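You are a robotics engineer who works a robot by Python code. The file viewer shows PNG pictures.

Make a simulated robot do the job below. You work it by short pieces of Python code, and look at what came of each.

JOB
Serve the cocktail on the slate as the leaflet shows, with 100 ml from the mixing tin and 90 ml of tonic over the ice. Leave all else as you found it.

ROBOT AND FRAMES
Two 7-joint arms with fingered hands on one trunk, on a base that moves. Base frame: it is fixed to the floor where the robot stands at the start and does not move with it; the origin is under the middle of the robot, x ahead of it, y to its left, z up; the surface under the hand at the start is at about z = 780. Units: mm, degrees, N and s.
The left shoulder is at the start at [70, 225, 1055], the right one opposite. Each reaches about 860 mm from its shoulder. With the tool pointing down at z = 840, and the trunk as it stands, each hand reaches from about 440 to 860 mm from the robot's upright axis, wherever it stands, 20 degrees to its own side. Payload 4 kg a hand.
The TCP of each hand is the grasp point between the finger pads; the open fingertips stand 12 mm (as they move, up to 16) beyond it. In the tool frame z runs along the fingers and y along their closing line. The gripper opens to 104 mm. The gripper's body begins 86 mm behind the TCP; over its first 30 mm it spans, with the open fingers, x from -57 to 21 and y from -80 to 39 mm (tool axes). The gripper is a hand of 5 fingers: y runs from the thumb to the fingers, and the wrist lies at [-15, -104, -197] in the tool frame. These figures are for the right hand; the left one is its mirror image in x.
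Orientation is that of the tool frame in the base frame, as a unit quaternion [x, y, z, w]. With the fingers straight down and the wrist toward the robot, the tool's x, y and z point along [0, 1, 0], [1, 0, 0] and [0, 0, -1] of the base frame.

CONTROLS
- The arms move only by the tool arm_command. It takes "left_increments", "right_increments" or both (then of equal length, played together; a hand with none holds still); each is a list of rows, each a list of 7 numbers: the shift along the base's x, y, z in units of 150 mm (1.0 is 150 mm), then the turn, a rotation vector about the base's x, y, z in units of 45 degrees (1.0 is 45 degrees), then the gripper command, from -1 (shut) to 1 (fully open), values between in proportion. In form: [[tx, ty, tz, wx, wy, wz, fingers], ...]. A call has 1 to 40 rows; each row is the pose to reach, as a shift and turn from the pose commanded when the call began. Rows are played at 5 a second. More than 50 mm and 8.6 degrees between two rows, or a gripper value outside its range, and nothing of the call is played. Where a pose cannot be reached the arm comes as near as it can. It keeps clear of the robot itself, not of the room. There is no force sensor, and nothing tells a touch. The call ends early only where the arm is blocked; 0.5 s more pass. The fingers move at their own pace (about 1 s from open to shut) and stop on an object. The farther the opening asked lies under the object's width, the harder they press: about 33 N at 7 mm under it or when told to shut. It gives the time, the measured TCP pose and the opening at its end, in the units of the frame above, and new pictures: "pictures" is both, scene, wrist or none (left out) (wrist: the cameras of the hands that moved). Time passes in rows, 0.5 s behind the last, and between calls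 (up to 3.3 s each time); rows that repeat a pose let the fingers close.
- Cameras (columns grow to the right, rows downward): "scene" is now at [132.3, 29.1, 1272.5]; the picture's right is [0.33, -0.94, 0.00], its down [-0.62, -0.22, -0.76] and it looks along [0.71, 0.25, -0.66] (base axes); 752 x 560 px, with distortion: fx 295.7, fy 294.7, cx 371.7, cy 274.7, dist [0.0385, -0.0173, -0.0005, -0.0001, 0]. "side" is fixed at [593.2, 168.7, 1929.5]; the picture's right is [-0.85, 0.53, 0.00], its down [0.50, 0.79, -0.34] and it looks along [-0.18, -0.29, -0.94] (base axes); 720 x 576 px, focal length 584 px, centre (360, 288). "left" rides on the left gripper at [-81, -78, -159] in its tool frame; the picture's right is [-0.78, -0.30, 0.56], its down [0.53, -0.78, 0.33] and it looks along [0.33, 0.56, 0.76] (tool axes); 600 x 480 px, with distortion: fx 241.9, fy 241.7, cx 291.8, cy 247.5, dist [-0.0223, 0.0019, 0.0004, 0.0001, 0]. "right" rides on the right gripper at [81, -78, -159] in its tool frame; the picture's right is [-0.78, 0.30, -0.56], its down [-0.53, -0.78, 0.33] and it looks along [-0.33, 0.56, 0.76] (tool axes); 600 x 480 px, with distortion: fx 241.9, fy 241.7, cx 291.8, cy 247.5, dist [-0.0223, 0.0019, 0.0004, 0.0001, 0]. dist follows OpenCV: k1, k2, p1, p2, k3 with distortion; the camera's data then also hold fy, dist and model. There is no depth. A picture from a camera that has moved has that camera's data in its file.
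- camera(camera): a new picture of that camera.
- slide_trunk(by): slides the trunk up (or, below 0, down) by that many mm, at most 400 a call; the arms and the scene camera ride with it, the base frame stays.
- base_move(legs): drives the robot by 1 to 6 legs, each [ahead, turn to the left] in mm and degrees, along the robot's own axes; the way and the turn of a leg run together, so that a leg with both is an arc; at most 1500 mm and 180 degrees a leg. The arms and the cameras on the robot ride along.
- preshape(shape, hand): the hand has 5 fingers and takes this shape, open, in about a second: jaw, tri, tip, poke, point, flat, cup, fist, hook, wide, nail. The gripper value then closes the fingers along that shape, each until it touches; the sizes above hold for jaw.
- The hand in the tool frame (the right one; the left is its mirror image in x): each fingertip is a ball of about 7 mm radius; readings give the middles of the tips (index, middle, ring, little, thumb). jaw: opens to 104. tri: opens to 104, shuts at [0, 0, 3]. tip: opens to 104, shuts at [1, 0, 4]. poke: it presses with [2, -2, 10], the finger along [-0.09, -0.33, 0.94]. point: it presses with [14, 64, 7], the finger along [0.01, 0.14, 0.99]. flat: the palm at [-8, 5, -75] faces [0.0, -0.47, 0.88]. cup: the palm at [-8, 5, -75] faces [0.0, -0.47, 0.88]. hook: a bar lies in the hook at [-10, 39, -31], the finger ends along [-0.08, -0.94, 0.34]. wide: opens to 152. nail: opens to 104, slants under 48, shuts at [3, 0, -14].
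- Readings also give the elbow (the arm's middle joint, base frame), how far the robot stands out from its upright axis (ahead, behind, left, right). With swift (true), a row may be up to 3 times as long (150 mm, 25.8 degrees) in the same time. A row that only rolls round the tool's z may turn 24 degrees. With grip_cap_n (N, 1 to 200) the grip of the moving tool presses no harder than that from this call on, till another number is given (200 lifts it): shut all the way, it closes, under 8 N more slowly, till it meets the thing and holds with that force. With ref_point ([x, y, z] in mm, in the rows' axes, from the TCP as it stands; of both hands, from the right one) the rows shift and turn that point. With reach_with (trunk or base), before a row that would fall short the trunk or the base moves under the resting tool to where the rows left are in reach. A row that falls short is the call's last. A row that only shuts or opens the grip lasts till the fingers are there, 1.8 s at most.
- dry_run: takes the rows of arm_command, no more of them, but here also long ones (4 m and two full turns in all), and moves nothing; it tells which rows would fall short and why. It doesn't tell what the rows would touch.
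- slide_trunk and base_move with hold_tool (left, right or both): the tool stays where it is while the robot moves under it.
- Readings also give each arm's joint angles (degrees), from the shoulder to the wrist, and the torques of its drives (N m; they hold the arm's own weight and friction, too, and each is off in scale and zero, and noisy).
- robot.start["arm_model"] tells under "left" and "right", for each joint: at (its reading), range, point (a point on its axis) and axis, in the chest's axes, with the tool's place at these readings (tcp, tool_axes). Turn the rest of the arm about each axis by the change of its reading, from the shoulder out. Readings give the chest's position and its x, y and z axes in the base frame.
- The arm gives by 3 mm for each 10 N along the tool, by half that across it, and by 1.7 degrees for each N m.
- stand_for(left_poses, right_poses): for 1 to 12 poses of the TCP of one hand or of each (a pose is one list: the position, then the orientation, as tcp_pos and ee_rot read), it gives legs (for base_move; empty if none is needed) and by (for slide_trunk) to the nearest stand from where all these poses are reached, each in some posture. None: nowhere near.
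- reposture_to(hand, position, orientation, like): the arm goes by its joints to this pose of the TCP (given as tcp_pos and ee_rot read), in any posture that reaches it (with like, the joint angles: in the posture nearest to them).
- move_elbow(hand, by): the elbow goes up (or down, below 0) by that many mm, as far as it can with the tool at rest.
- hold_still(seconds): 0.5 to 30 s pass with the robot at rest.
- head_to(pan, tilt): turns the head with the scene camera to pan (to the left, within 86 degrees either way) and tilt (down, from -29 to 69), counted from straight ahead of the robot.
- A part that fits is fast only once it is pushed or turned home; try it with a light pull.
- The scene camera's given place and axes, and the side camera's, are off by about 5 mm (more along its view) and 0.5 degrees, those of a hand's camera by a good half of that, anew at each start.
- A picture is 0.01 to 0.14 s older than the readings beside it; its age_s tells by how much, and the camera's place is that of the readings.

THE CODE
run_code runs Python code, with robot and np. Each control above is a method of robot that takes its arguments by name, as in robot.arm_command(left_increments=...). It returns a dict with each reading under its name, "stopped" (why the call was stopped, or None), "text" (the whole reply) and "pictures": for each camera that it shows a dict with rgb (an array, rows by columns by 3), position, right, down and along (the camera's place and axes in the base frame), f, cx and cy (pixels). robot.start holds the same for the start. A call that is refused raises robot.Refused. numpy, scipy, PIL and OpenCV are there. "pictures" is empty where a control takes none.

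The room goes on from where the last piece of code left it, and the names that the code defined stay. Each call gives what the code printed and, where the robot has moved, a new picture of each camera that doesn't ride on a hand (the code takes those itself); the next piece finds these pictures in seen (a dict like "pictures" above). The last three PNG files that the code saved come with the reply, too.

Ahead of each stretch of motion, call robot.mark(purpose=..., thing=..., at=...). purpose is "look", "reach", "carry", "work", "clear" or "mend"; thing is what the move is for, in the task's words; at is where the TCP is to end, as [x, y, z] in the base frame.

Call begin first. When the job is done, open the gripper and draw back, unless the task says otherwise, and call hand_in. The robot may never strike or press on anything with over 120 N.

Request:
begin()

```text
The code runs in /workdir/runs/start0.
time_s: 0.0
left_tcp_pos: [488.5, 394.6, 1011.3]
left_ee_rot: [0.707, 0.708, 0.0, -0.001]
left_gripper_width: 103.7
left_shape: jaw
left_fingertips: [[-6.2, 58.2, 3.6], [11.0, 59.0, 4.4], [27.3, 60.7, -0.3], [43.5, 57.6, -18.5], [-0.5, -58.6, 2.0]]
left_joint angles: [53.7, 64.0, -11.7, 111.2, 68.6, -104.5, 24.9]
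left_joint torques: [10.38, 6.91, 4.95, -0.45, -0.36, 0.86, 0.04]
left_elbow: [197.8, 525.6, 984.2]
right_tcp_pos: [560.7, -40.6, 959.4]
right_ee_rot: [0.707, 0.707, -0.001, 0.001]
right_gripper_width: 103.5
right_shape: jaw
right_fingertips: [[5.7, 57.8, 3.0], [-10.9, 58.7, 3.9], [-28.3, 59.3, -0.7], [-42.8, 57.0, -19.4], [-0.4, -58.9, 2.3]]
right_joint angles: [87.4, 23.0, -68.6, 102.2, -124.8, 99.9, -110.9]
right_joint torques: [18.3, -0.74, 6.51, 0.83, -0.73, -0.34, -0.15]
right_elbow: [380.9, -338.6, 1050.0]
trunk travel left (down, up): [-550.0, 390.0]
robot x, y, heading: [0.4, -0.3, -0.0]
stands out: [636.0, 270.0, 597.0, 406.0]
chest position: [0.3, 0.2, 1055.4]
chest axes: [[1.0, 0.0, -0.0002], [0.0, 1.0, -0.0001], [0.0002, 0.0001, 1.0]]
head pan, tilt: [19.5, 40.9]
at 0 s; pictures: scene, side
```

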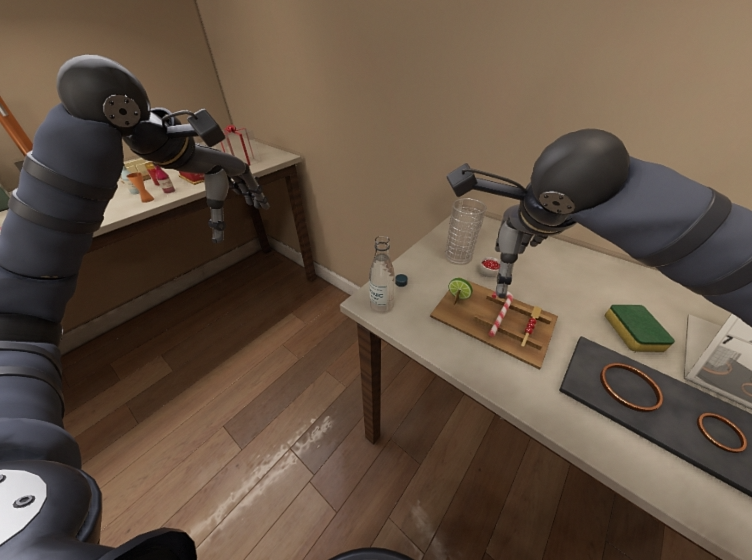

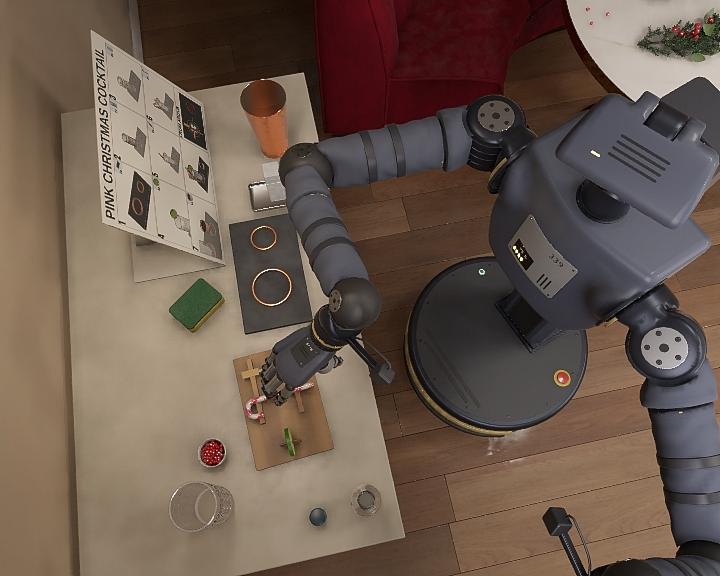

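```python
from PIL import Image
import cv2, json
st=robot.start
print(st.keys())
print(st['arm_model'])
for k,p in st['pictures'].items():
    print(k,{a:b for a,b in p.items() if a!='rgb'})
def save(p,name,crop=None,s=1,rot=0):
    im=Image.fromarray(p['rgb'] if isinstance(p,dict) else p)
    if crop: im=im.crop(crop)
    if s!=1: im=im.resize((int(im.width*s),int(im.height*s)),Image.LANCZOS)
    if rot: im=im.rotate(rot,expand=True)
    im.save(name)
save(st['pictures']['side'],'a.png',(80,20,240,280),5,-90)
save(st['pictures']['side'],'b.png',(150,330,410,560),4)
save(st['pictures']['scene'],'c.png',(340,180,600,400),4)
```

```text
dict_keys(['stopped', 'text', 'time_s', 'left_tcp_pos', 'left_ee_rot', 'left_gripper_width', 'left_shape', 'left_fingertips', 'left_joint angles', 'left_joint torques', 'left_elbow', 'right_tcp_pos', 'right_ee_rot', 'right_gripper_width', 'right_shape', 'right_fingertips', 'right_joint angles', 'right_joint torques', 'right_elbow', 'trunk travel left (down, up)', 'robot x, y, heading', 'stands out', 'chest position', 'chest axes', 'head pan, tilt', 'pictures', 'arm_model'])
{'left': {'at': [53.67, 63.99, -11.69, 111.15, 68.59, -104.54, 24.87], 'range': [[-66.0, 170.0], [-23.0, 147.0], [-147.0, 147.0], [2.0, 144.0], [-164.0, 164.0], [-115.0, 115.0], [-172.0, 172.0]], 'point': [[69.8, 154.8, 0.1], [69.8, 224.8, 0.1], [104.8, 313.8, -25.6], [201.0, 519.6, -71.9], [267.4, 495.4, 0.4], [383.4, 409.5, 154.1], [416.5, 409.5, 110.2]], 'axis': [[0.0, -1.0, -0.0001], [0.5923, -0.0001, 0.8058], [-0.3534, -0.8987, 0.2596], [0.5891, -0.4294, -0.6845], [-0.5502, 0.4073, -0.729], [-0.3359, -0.9072, -0.2533], [-0.6019, -0.0001, 0.7985]], 'slides': [False, False, False, False, False, False, False], 'tcp': [487.9, 394.6, -43.1], 'tool_axes': [[0.0001, 1.0,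 0.0002], [1.0, -0.0001, 0.0001], [0.0001, 0.0002, -1.0]]}, 'right': {'at': [87.41, 23.05, -68.61, 102.2, -124.84, 99.89, -110.92], 'range': [[-66.0, 170.0], [-23.0, 147.0], [-147.0, 147.0], [2.0, 144.0], [-164.0, 164.0], [-115.0, 115.0], [-172.0, 172.0]], 'point': [[69.8, -155.2, 0.1], [69.8, -225.2, 0.0], [160.8, -263.9, -4.1], [380.8, -337.2, -6.7], [418.0, -250.0, 28.6], [455.4, -56.0, 102.2], [488.5, -56.0, 58.3]], 'axis': [[0.0, -1.0, -0.0001], [-0.0449, 0.0001, -0.999], [0.9193, -0.3915, -0.0414], [-0.1008, -0.3358, 0.9365], [0.1776, 0.9201, 0.349], [-0.7459, 0.3572, -0.5621], [0.6019, 0.0001, -0.7986]], 'slides': [False, False, False, False, False, False, False], 'tcp': [559.9, -41.0, -95.0], 'tool_axes': [[0.0, 1.0, 0.0002], [1.0, 0.0, 0.0001], [0.0001, 0.0002, -1.0]]}}
scene {'position': array([ 132.3,   29.1, 1272.5]), 'right': array([ 3.331e-01, -9.429e-01,  1.000e-04]), 'down': array([-0.6179, -0.2183, -0.7553]), 'along': array([ 0.7122,  0.2515, -0.6554]), 'f': 295.7, 'cx': 371.7, 'cy': 274.7, 'fy': 294.7, 'dist': array([ 0.0385, -0.0173, -0.0005, -0.0001,  0.    ]), 'model': 'radial', 'age_s': 0.03}
right {'position': array([ 481.9,   39.8, 1118.5]), 'right': array([ 0.2966, -0.7758,  0.5571]), 'down': array([-0.7763, -0.5355, -0.3325]), 'along': array([ 0.5563, -0.3338, -0.761 ]), 'f': 241.9, 'cx': 291.8, 'cy': 247.5, 'fy': 241.7, 'dist': array([-0.0223,  0.0019,  0.0004,  0.0001,  0.    ]), 'model': 'radial', 'age_s': 0.037}
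left {'position': array([ 408.9,  312.9, 1170.7]), 'right': array([-0.2968, -0.776 , -0.5565]), 'down': array([-0.7769,  0.5351, -0.3318]), 'along': array([ 0.5554,  0.3338, -0.7617]), 'f': 241.9, 'cx': 291.8, 'cy': 247.5, 'fy': 241.7, 'dist': array([-0.0223,  0.0019,  0.0004,  0.0001,  0.    ]), 'model': 'radial', 'age_s': 0.019}
side {'position': array([ 593.2,  168.7, 1929.5]), 'right': array([-0.8459,  0.5333,  0.    ]), 'down': array([ 0.5006,  0.7941, -0.3447]), 'along': array([-0.1838, -0.2916, -0.9387]), 'f': 584.2, 'cx': 360.0, 'cy': 288.0, 'age_s': 0.042}
at 0 s; pictures: a.png, b.png, c.png
```

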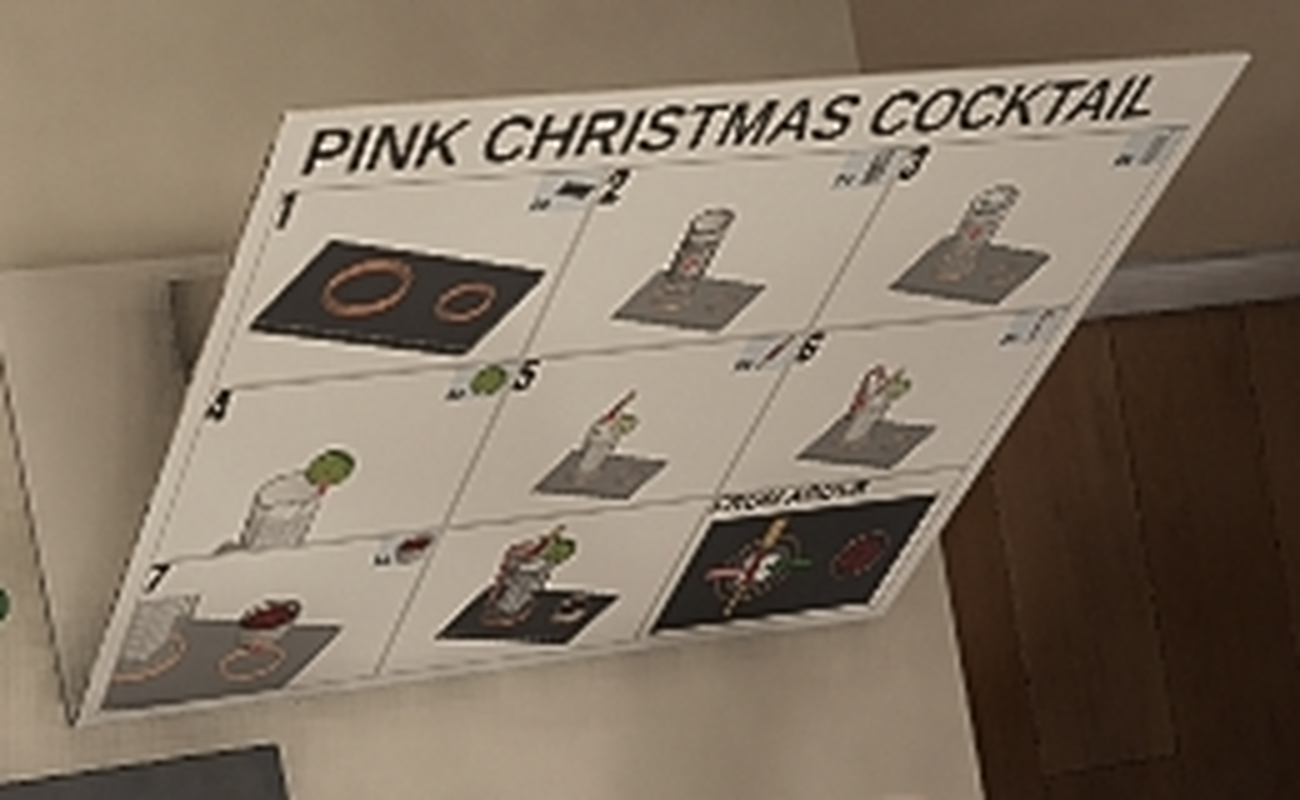

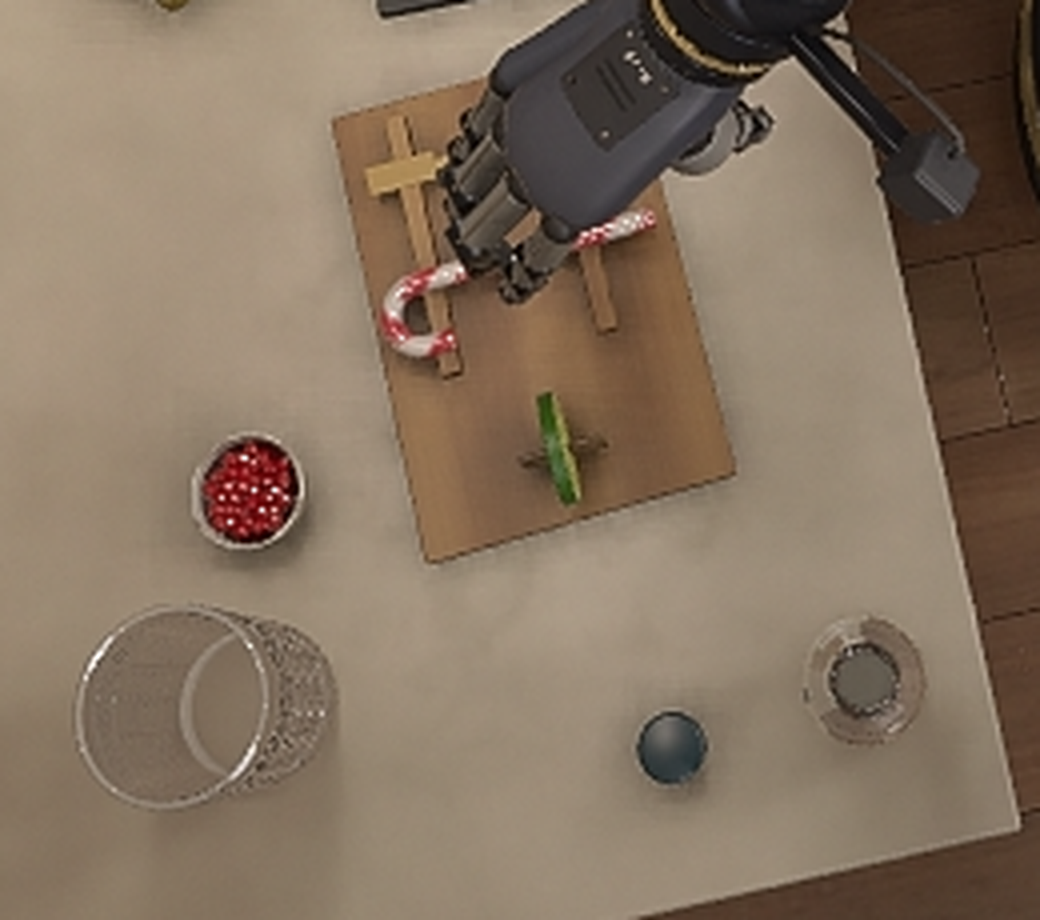

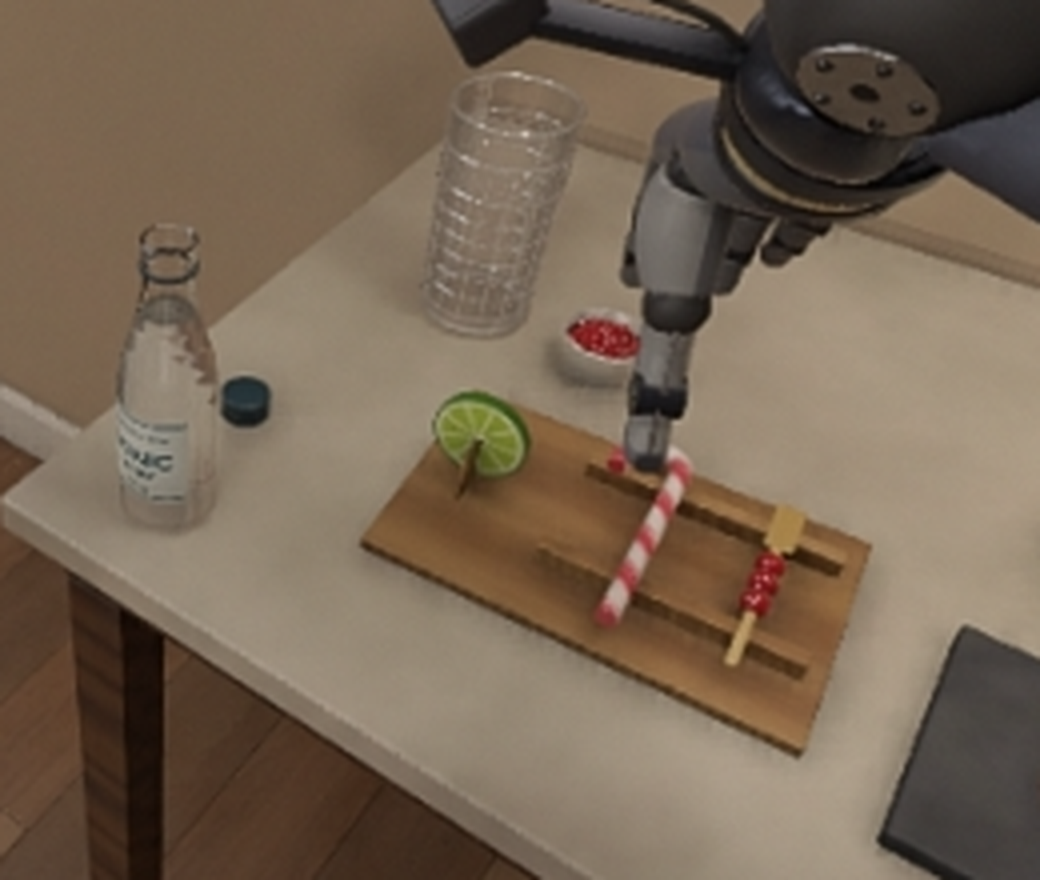

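```python
save(st['pictures']['right'],'a.png',None,2)
save(st['pictures']['left'],'b.png',None,2)
save(st['pictures']['side'],'c.png',(190,60,350,340),4)
```

```text
at 0 s; pictures: a.png, b.png, c.png
```

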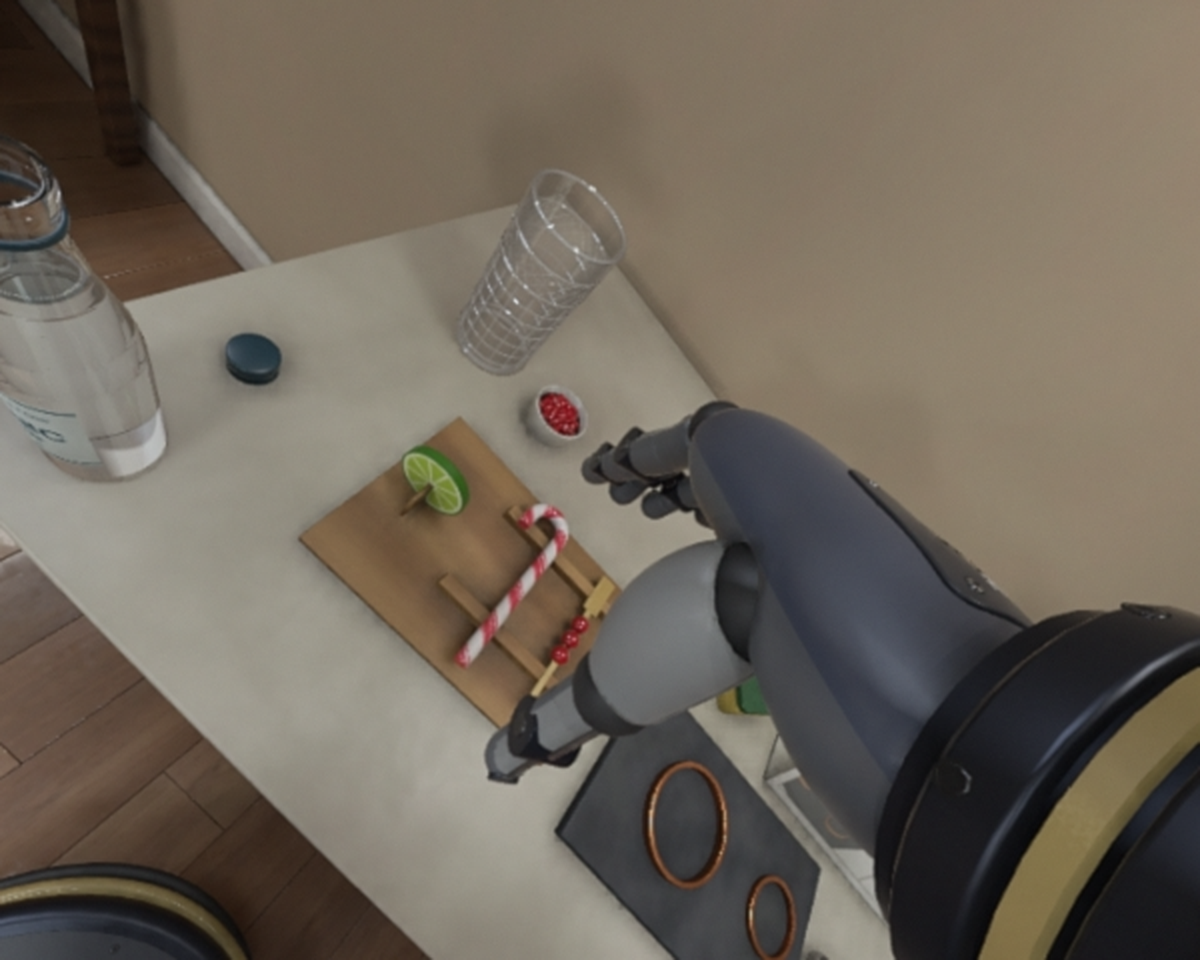

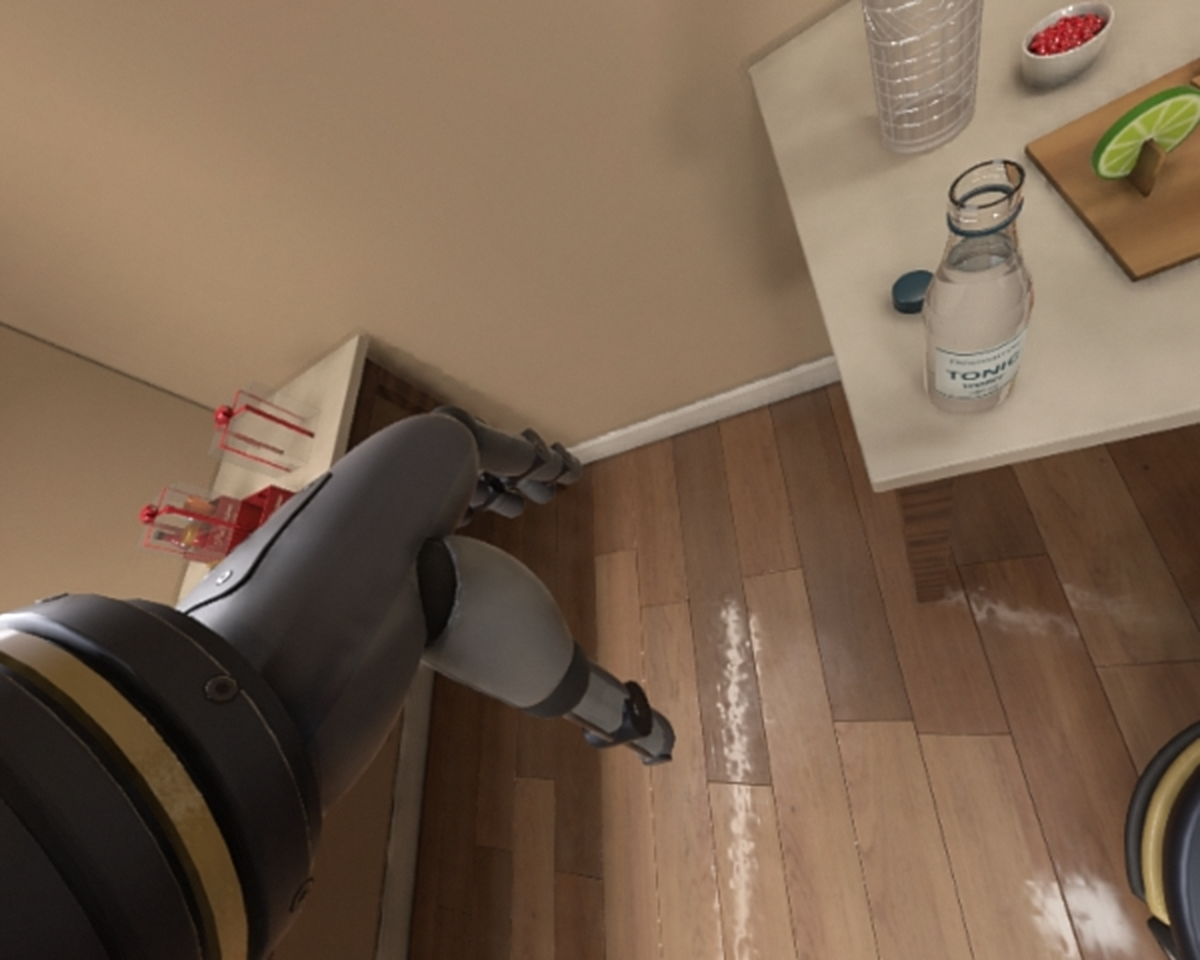

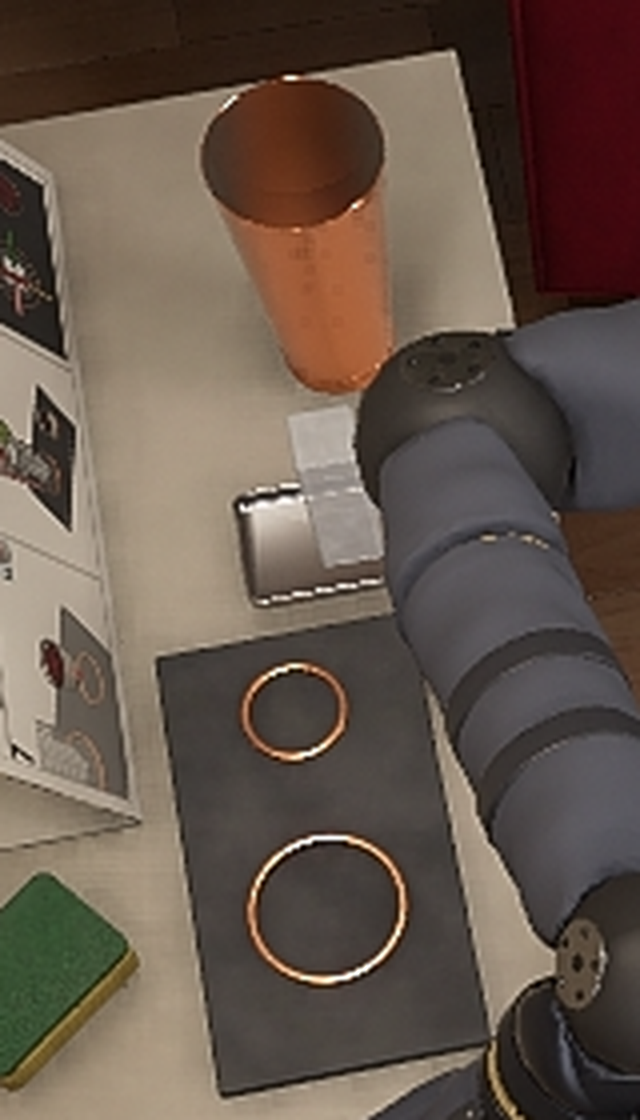

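```python
from scipy.spatial.transform import Rotation as R
np.set_printoptions(precision=1,suppress=True,linewidth=160)
def Kd(p):
    K=np.array([[p['f'],0,p['cx']],[0,p.get('fy',p['f']),p['cy']],[0,0,1.]])
    return K,np.array(p.get('dist',np.zeros(5)),float)
def Rc(p): return np.array([p['right'],p['down'],p['along']],float)
def ray(p,u,v):
    K,d=Kd(p)
    x=cv2.undistortPointsIter(np.array([[[u,v]]],float),K,d,None,None,(3,50,1e-9))[0,0]
    r=Rc(p).T@np.array([x[0],x[1],1]); return np.array(p['position'],float),r/np.linalg.norm(r)
def onz(p,u,v,z):
    o,r=ray(p,u,v); return o+r*(z-o[2])/r[2]
def proj(p,P):
    K,d=Kd(p); P=np.atleast_2d(np.array(P,float))
    Q=(P-p['position'])@Rc(p).T
    return cv2.projectPoints(Q,np.zeros(3),np.zeros(3),K,d)[0].reshape(-1,2)
def tri(*obs):
    A=np.zeros((3,3));b=np.zeros(3);L=[]
    for p,u,v in obs:
        o,r=ray(p,u,v);M=np.eye(3)-np.outer(r,r);A+=M;b+=M@o;L.append((o,M))
    X=np.linalg.solve(A,b)
    return X,np.array([np.linalg.norm(M@(X-o)) for o,M in L])
S0=st['pictures']['side'];C0=st['pictures']['scene'];R0=st['pictures']['right'];L0=st['pictures']['left']
for n,uv in dict(c1=(405,538),c2=(304,73),c3=(61,113),bigring=(272,287),smallring=(263.5,237.5),bottle=(366,500),bowl=(212,453),glass=(212,505),tin=(275,147),ice=(279,195),leafL=(225,266),leafR=(202,102)).items():
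    print(n,onz(S0,*uv,780))
robot.mark(purpose="look",thing="leaflet",at=st['right_tcp_pos'])
r=robot.head_to(pan=-35,tilt=35)
C1=r['pictures']['scene']
print(r['text'])
```

```text
c1 [556.4 263.2 780. ]
c2 [ 186.9 -730.4  780. ]
c3 [ 729.7 -935.4  780. ]
bigring [ 523.1 -288.7  780. ]
smallring [ 482.7 -398.3  780. ]
bottle [581.5 170.9 780. ]
bowl [783.9 -55.9 780. ]
glass [826.4  26.7 780. ]
tin [ 349.3 -584.9  780. ]
ice [ 403.  -471.1  780. ]
leafL [ 584.3 -383.6  780. ]
leafR [ 434.6 -786.3  780. ]
time_s: 1.6
left_tcp_pos: [488.5, 394.5, 1011.3]
left_ee_rot: [0.707, 0.708, 0.0, -0.001]
left_gripper_width: 103.7
left_shape: jaw
left_fingertips: [[-6.2, 58.2, 3.6], [11.0, 59.0, 4.4], [27.3, 60.7, -0.3], [43.5, 57.6, -18.5], [-0.5, -58.6, 2.0]]
left_joint angles: [53.7, 64.0, -11.7, 111.2, 68.6, -104.5, 24.9]
left_joint torques: [10.06, 6.38, 4.52, -0.26, -0.35, 0.81, 0.03]
left_elbow: [197.8, 525.6, 984.2]
right_tcp_pos: [560.7, -40.6, 959.4]
right_ee_rot: [0.707, 0.707, -0.001, 0.001]
right_gripper_width: 103.5
right_shape: jaw
right_fingertips: [[5.7, 57.8, 3.0], [-10.9, 58.7, 3.9], [-28.3, 59.3, -0.7], [-42.8, 57.0, -19.4], [-0.4, -58.9, 2.3]]
right_joint angles: [87.4, 23.0, -68.6, 102.2, -124.8, 99.9, -110.9]
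right_joint torques: [18.49, -0.87, 6.95, 1.0, -0.66, -0.37, -0.16]
right_elbow: [380.9, -338.6, 1050.0]
trunk travel left (down, up): [-550.0, 390.0]
robot x, y, heading: [0.4, -0.3, -0.0]
stands out: [636.0, 270.0, 597.0, 406.0]
chest position: [0.3, 0.1, 1055.4]
chest axes: [[1.0, 0.0, -0.0002], [0.0, 1.0, -0.0001], [0.0002, 0.0001, 1.0]]
head pan, tilt: [-35.0, 35.0]
at 2 s; pictures: scene, side
```

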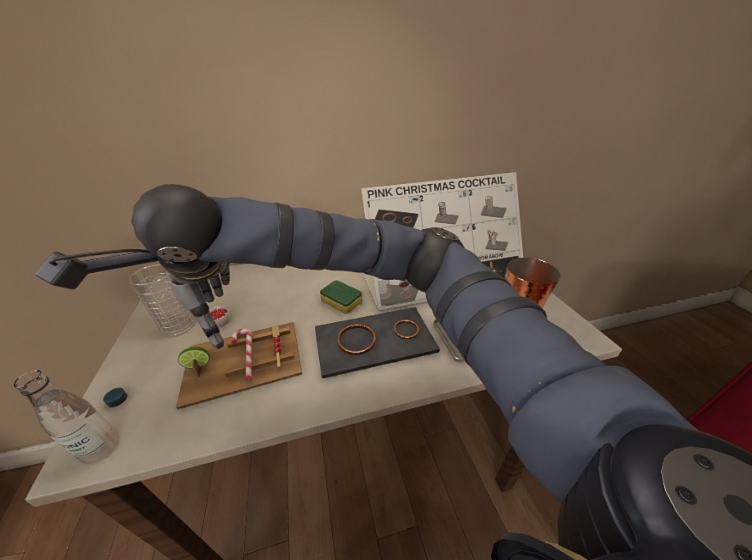

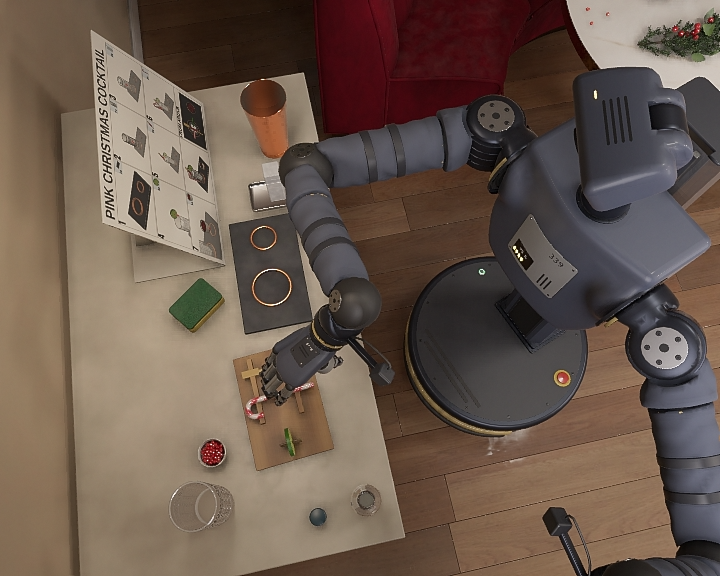

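```python
def avg(cam,n=6):
    ps=[robot.camera(camera=cam)['pictures'][cam] for i in range(n)]
    p=dict(ps[-1]);p['rgb']=np.mean([q['rgb'].astype(float) for q in ps],0).round().astype(np.uint8);return p
import time
t=time.time();r=robot.camera(camera='side');print(time.time()-t,r.keys(),r.get('time_s'))
S1=avg('side',4)
src=np.float32([[102.5,222.5],[90.5,29.5],[202.5,101.5],[225,266]])
dst=np.float32([[0,0],[1400,0],[1400,1000],[0,1000]])
H=cv2.getPerspectiveTransform(src,dst)
Image.fromarray(cv2.warpPerspective(S1['rgb'],H,(1400,1000),flags=cv2.INTER_CUBIC)).save('a.png')
save(C1,'b.png',(350,165,570,365),6)
save(C1,'c.png',(0,250,320,480),4)
```

```text
1.186335563659668 dict_keys(['stopped', 'text', 'taken', 'pictures']) None
at 2 s; pictures: a.png, b.png, c.png
```

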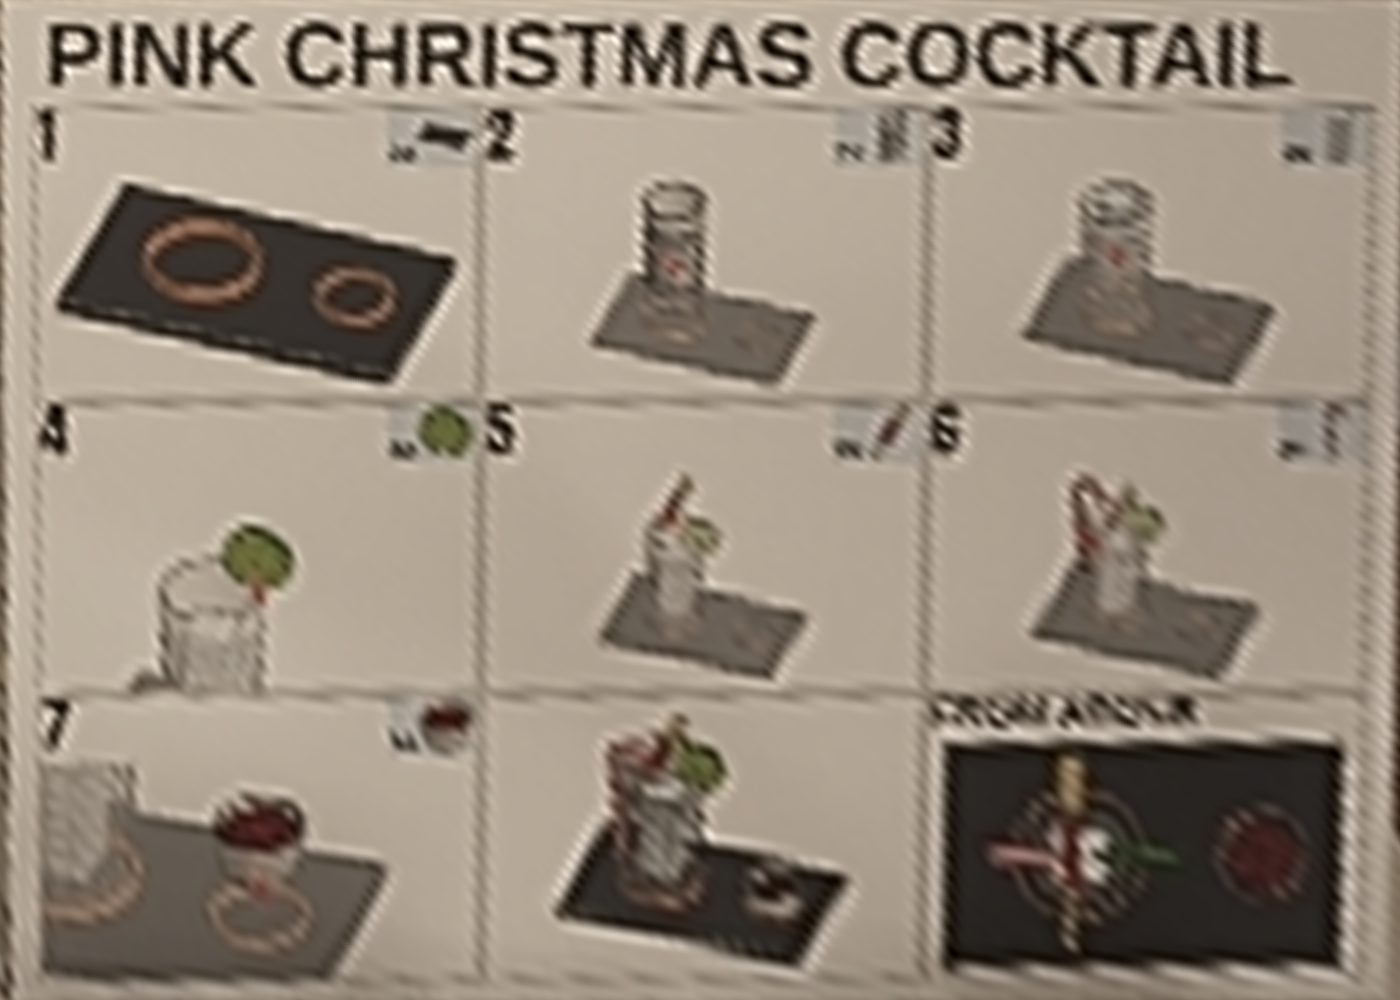

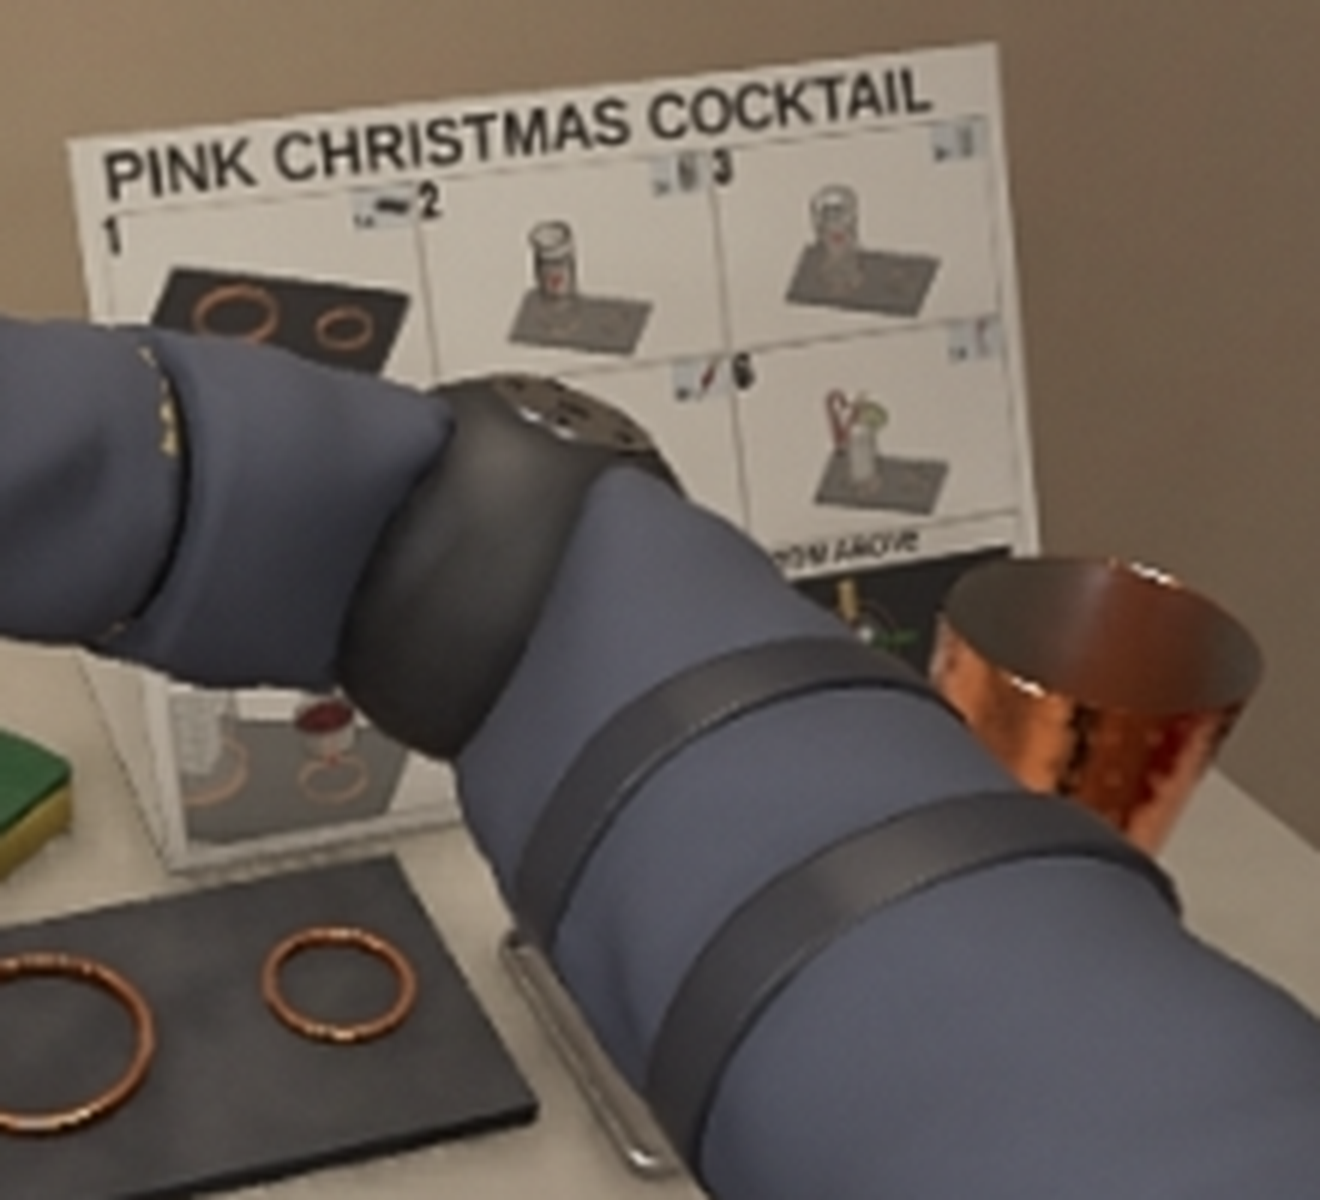

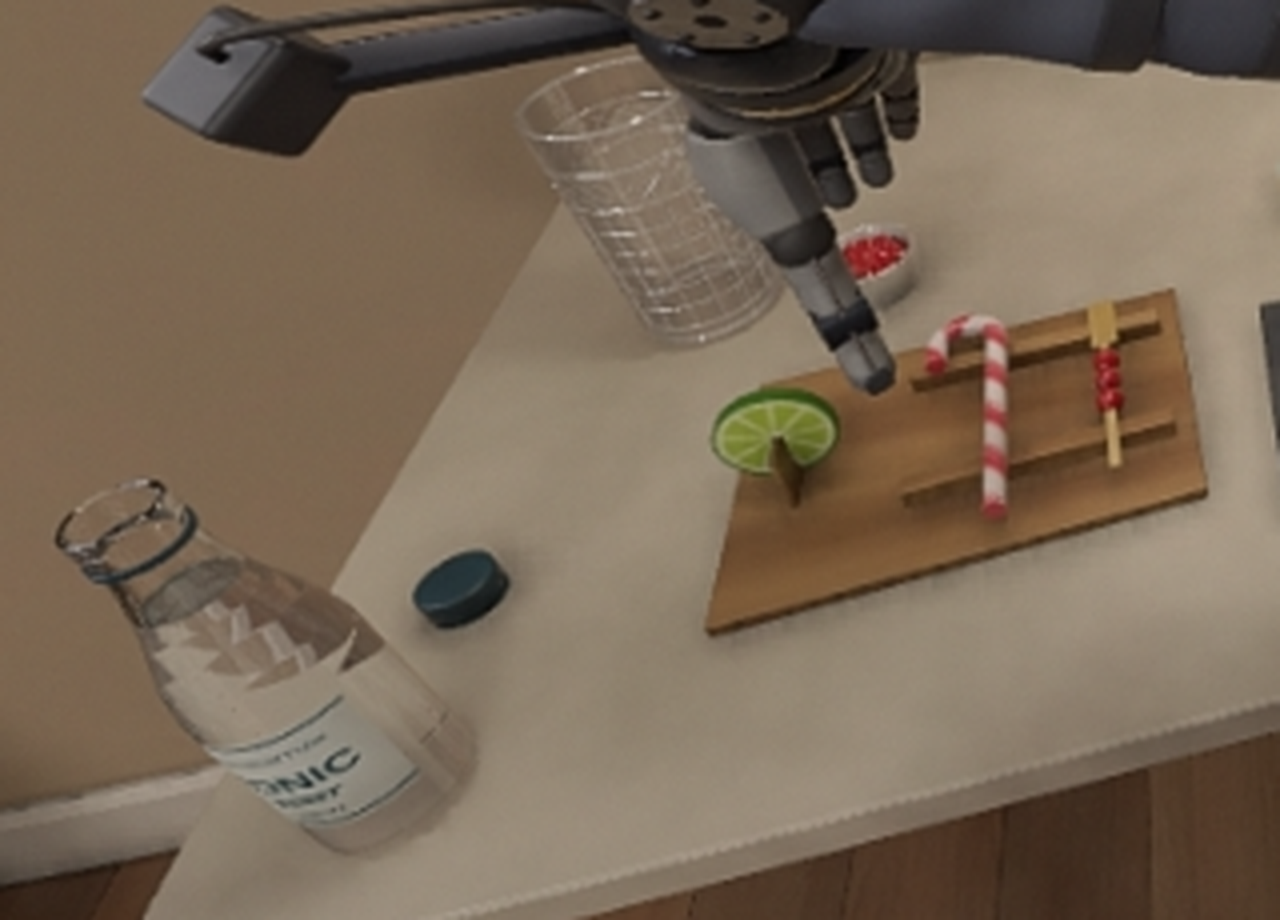

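```python
from PIL import ImageDraw
def zoom(p,crop,s,name=None,pts=None,lines=None,gain=1.0,step=10,stretch=False):
    a=p['rgb'] if isinstance(p,dict) else p
    im=Image.fromarray(a).crop(crop)
    if stretch:
        b=np.asarray(im).astype(float);lo,hi=np.percentile(b,[0.5,99.5]);im=Image.fromarray(np.clip((b-lo)/(hi-lo)*255,0,255).astype(np.uint8))
    im=im.resize((int(im.width*s),int(im.height*s)),Image.BICUBIC)
    if gain!=1: im=Image.fromarray(np.clip(np.asarray(im)*gain,0,255).astype(np.uint8))
    d=ImageDraw.Draw(im)
    for u in range((crop[0]//step+1)*step,crop[2],step):
        x=(u-crop[0])*s;d.line([x,0,x,6],fill=(255,255,0));d.text((x+2,6),str(u),fill=(255,255,0))
    for v in range((crop[1]//step+1)*step,crop[3],step):
        y=(v-crop[1])*s;d.line([0,y,6,y],fill=(255,255,0));d.text((8,y-5),str(v),fill=(255,255,0))
    if pts is not None:
        for u,v in pts:
            x=(u-crop[0])*s;y=(v-crop[1])*s;d.ellipse([x-1.5,y-1.5,x+1.5,y+1.5],fill=(0,255,255))
    if lines is not None:
        cols=[(0,255,255),(255,0,255),(0,255,0),(255,255,0),(80,120,255),(255,128,0)]
        for i,l in enumerate(lines):
            d.line([((u-crop[0])*s,(v-crop[1])*s) for u,v in l],fill=cols[i%6])
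    if name: im.save(name)
    return im
zoom(R0,(100,70,330,370),4,'a.png')
zoom(L0,(360,0,600,260),4,'b.png')
zoom(C0,(540,300,752,480),5,'c.png')
```

```text
at 2 s; pictures: a.png, b.png, c.png
```

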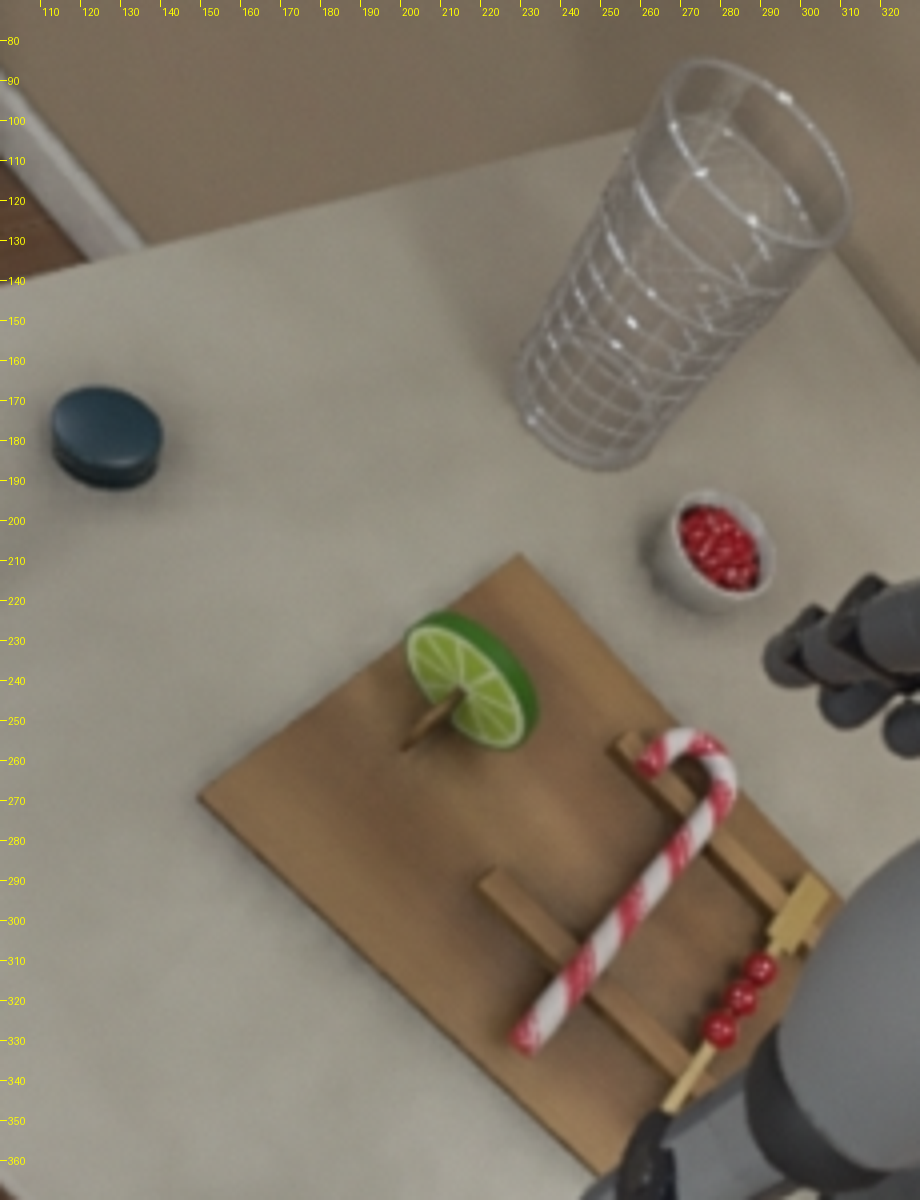

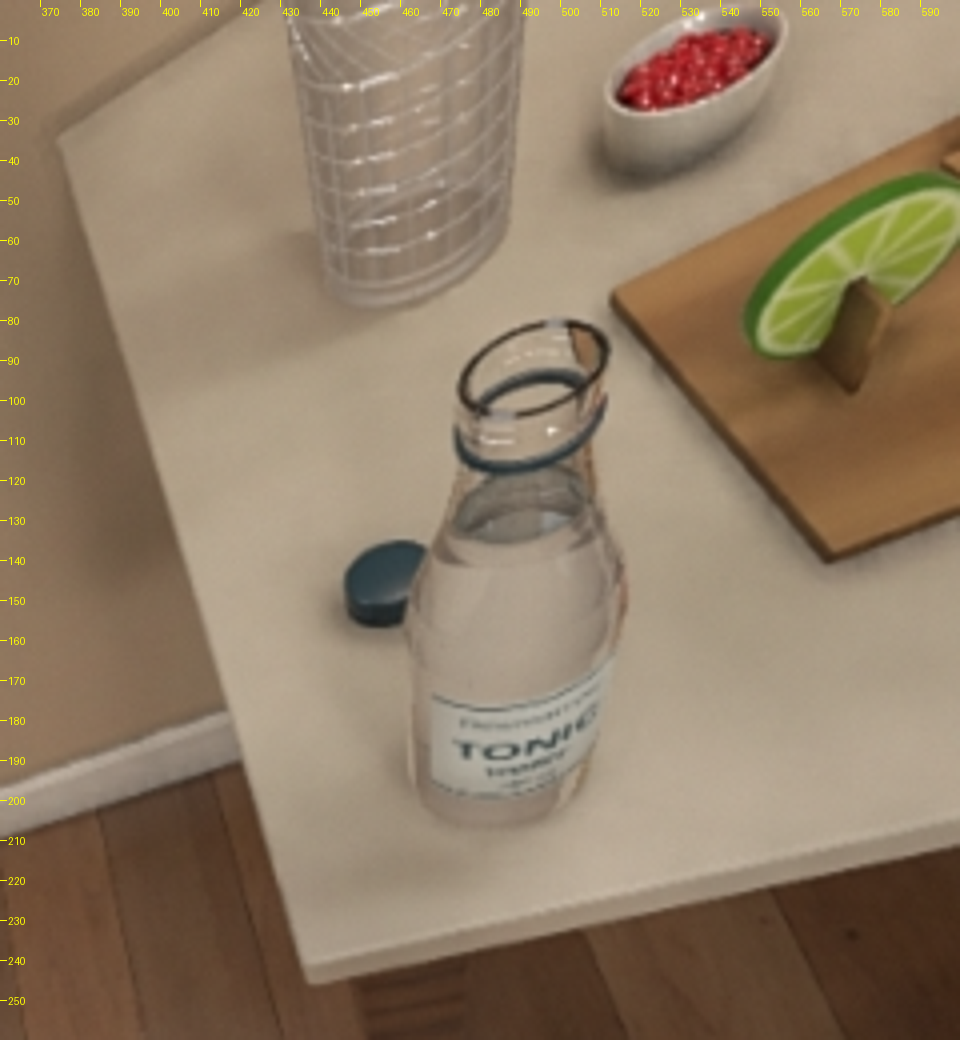

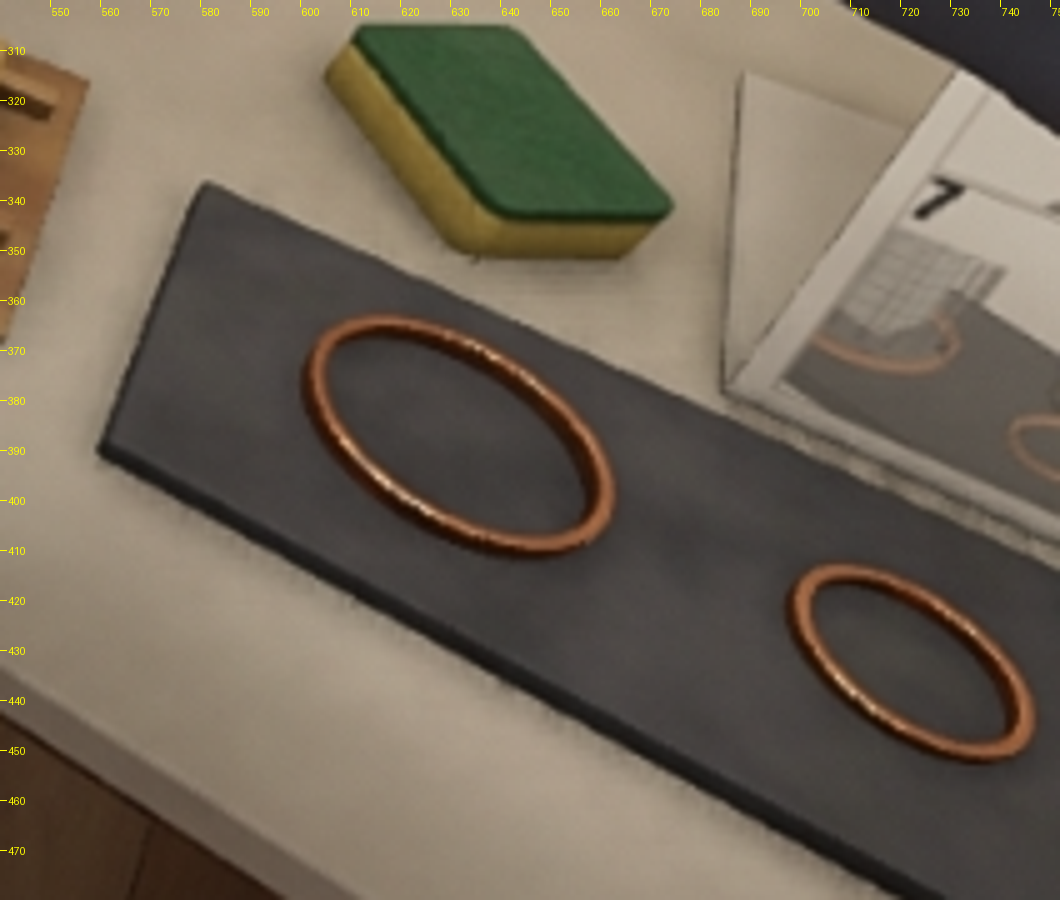

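```python
from scipy.optimize import least_squares
VIEWS={'S0':('side',S0),'C0':('scene',C0),'C1':('scene',C1),'R0':('right',R0),'L0':('left',L0)}
OBS={
'R0':dict(bFL=(230,208.25),bNL=(149.75,268.75),cap=(126.75,176.75),be1=(290.25,312.25),be2=(285.25,319.75),be3=(280.25,327.75),lime=(215.5,242),grim=(289.25,108.25),bowl=(280.25,206.75),sNL=(278.5,415),big=(343.5,412.5),small=(385.5,459.5),sFR=(410,435.5)),
'L0':dict(tFL=(374.25,35),tNL=(436.5,241.5),bFL=(513,72.75),bNL=(567.75,139),mouth=(493.5,92),bowl=(534,15.5),lime=(575,66.5)),
'C0':dict(tNL=(340.5,304.75),bNL=(430.25,315.25),bNR=(540.25,367.5),bFR=(558,316.5),cap=(401.25,278.75),mouth=(382.5,239.75),grim=(469.5,206.25),lime=(460,289.5),be1=(532.5,321.25),be2=(530.75,326),be3=(529,330.5),sFL=(581,336.2),sNL=(559.8,388.8),big=(632,386.8),small=(722.2,432.2),lBL=(684.8,378)),
'C1':dict(bNL=(176.5,407.25),bNR=(301.75,372.75),bFR=(293,322.25),cap=(115,395.75),mouth=(27.5,379.25),lime=(194,358.75),be1=(276.5,340.5),be2=(277,345),be3=(277.5,349.5),lTL=(361.2,188.2),lTR=(516.2,172.2),lBL=(378.8,311),sFR=(415.7,307.7),sNR=(439.7,349),small=(406.5,328.8),tin=(533.7,270.8)),
'S0':dict(bFR=(233.25,360.25),bFL=(257,470.75),bNL=(334,448.25),cap=(318,516.75),tNL=(405.25,537.25),sFR=(229,224.75),sFL=(245,333.75),big=(272,287),small=(263.5,237.75),tin=(263.25,98),lBL=(225.25,265.5),mouth=(366,499.75),grim=(193.5,506.5),bowl=(212,452.5),lTL=(102,222.6),lTR=(90.8,29.8))}
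CAMS=['side','scene','right','left']
CAL={c:np.zeros(6) for c in CAMS}
def corr(p,c):
    x=CAL[c] if isinstance(c,str) else c
    q=dict(p);M=Rc(p);U,_,Vt=np.linalg.svd(M);M=U@Vt
    q['position']=np.array(p['position'],float)+M.T@x[:3]
    M2=R.from_rotvec(np.radians(x[3:])).as_matrix()@M
    q['right'],q['down'],q['along']=M2
    q['cx']=p['cx']+(0 if 'dist' not in p else 0.5);q['cy']=p['cy']+(0 if 'dist' not in p else 0.5)
    return q
TH=np.radians(-20.4)
Tm=np.array([[np.cos(TH),-np.sin(TH),0],[np.sin(TH),np.cos(TH),0],[0,0,1]]) # table->base
def toT(P): return np.array(P,float)@Tm
def toB(P): return np.array(P,float)@Tm.T
def bundle(known={},verbose=True):
    names=sorted({n for o in OBS.values() for n in o if sum(n in oo for oo in OBS.values())>1 or n in known})
    X0=[known[n][0] if n in known else tri(*[(corr(VIEWS[v][1],VIEWS[v][0]),*OBS[v][n]) for v in OBS if n in OBS[v]])[0] for n in names]
    sig={'side':[4,4,8,.4,.4,.4],'scene':[4,4,6,.4,.4,.4],'right':[2,2,3,.25,.25,.25],'left':[2,2,3,.25,.25,.25]}
    def f(x):
        cal={c:x[6*i:6*i+6] for i,c in enumerate(CAMS)};X=x[24:].reshape(-1,3);res=[]
        for v,o in OBS.items():
            ns=[n for n in o if n in names]
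            if not ns: continue
            p=corr(VIEWS[v][1],cal[VIEWS[v][0]])
            res.append(((proj(p,X[[names.index(n) for n in ns]])-np.array([o[n] for n in ns]))/0.5).ravel())
        for c in CAMS: res.append(cal[c]/sig[c])
        for n in known: res.append((X[names.index(n)]-known[n][0])/known[n][1])
        return np.concatenate(res)
    s=least_squares(f,np.r_[np.concatenate([CAL[c] for c in CAMS]),np.ravel(X0)],loss='soft_l1')
    for i,c in enumerate(CAMS): CAL[c]=s.x[6*i:6*i+6]
    P=dict(zip(names,s.x[24:].reshape(-1,3)))
    if verbose:
        for c in CAMS: print(c,np.round(CAL[c],2).tolist())
        for n in names:
            e={v:np.round(proj(corr(VIEWS[v][1],VIEWS[v][0]),P[n])[0]-OBS[v][n],1).tolist() for v in OBS if n in OBS[v]}
            print(n,toT(P[n]),{k:v for k,v in e.items() if max(map(abs,v))>0.7})
    return P
PT=bundle()
```

```text
side [3.0, 1.28, 7.31, -0.11, -0.06, 0.15]
scene [1.84, -2.33, 6.59, -0.09, 0.72, -0.56]
right [2.25, -0.36, 4.44, -0.22, -0.03, 0.08]
left [-0.2, 0.45, -1.14, 0.03, -0.11, -0.39]
bFL [667.4 269.9 789.5] {}
bFR [683.   53.1 790.4] {}
bNL [520.4 259.  787.4] {}
bNR [539.1  42.1 785.1] {}
be1 [622.2  87.7 803.6] {}
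be2 [607.8  86.4 803.7] {}
be3 [593.   85.2 804.9] {}
big [583.5 -80.9 800.2] {}
bowl [740.1 222.8 808.6] {}
cap [570.6 370.8 795.1] {}
grim [751.9 315.1 930.1] {}
lBL [ 673.9 -152.8  786.2] {}
lTL [ 823.7 -152.4 1046.9] {}
lTR [ 822.8 -569.3 1047.2] {}
lime [592.7 234.9 826. ] {'L0': [0.3, 1.1]}
mouth [480.9 360.9 958.9] {}
sFL [652.4   5.2 793.8] {}
sFR [ 652.3 -242.1  794.5] {}
sNL [516.8   4.6 787.3] {}
small [ 584.6 -194.   799.2] {}
tNL [423.7 435.7 781.3] {}
tin [ 527.4 -423.6  952.8] {}
at 2 s; pictures: none, as the robot has not moved
```

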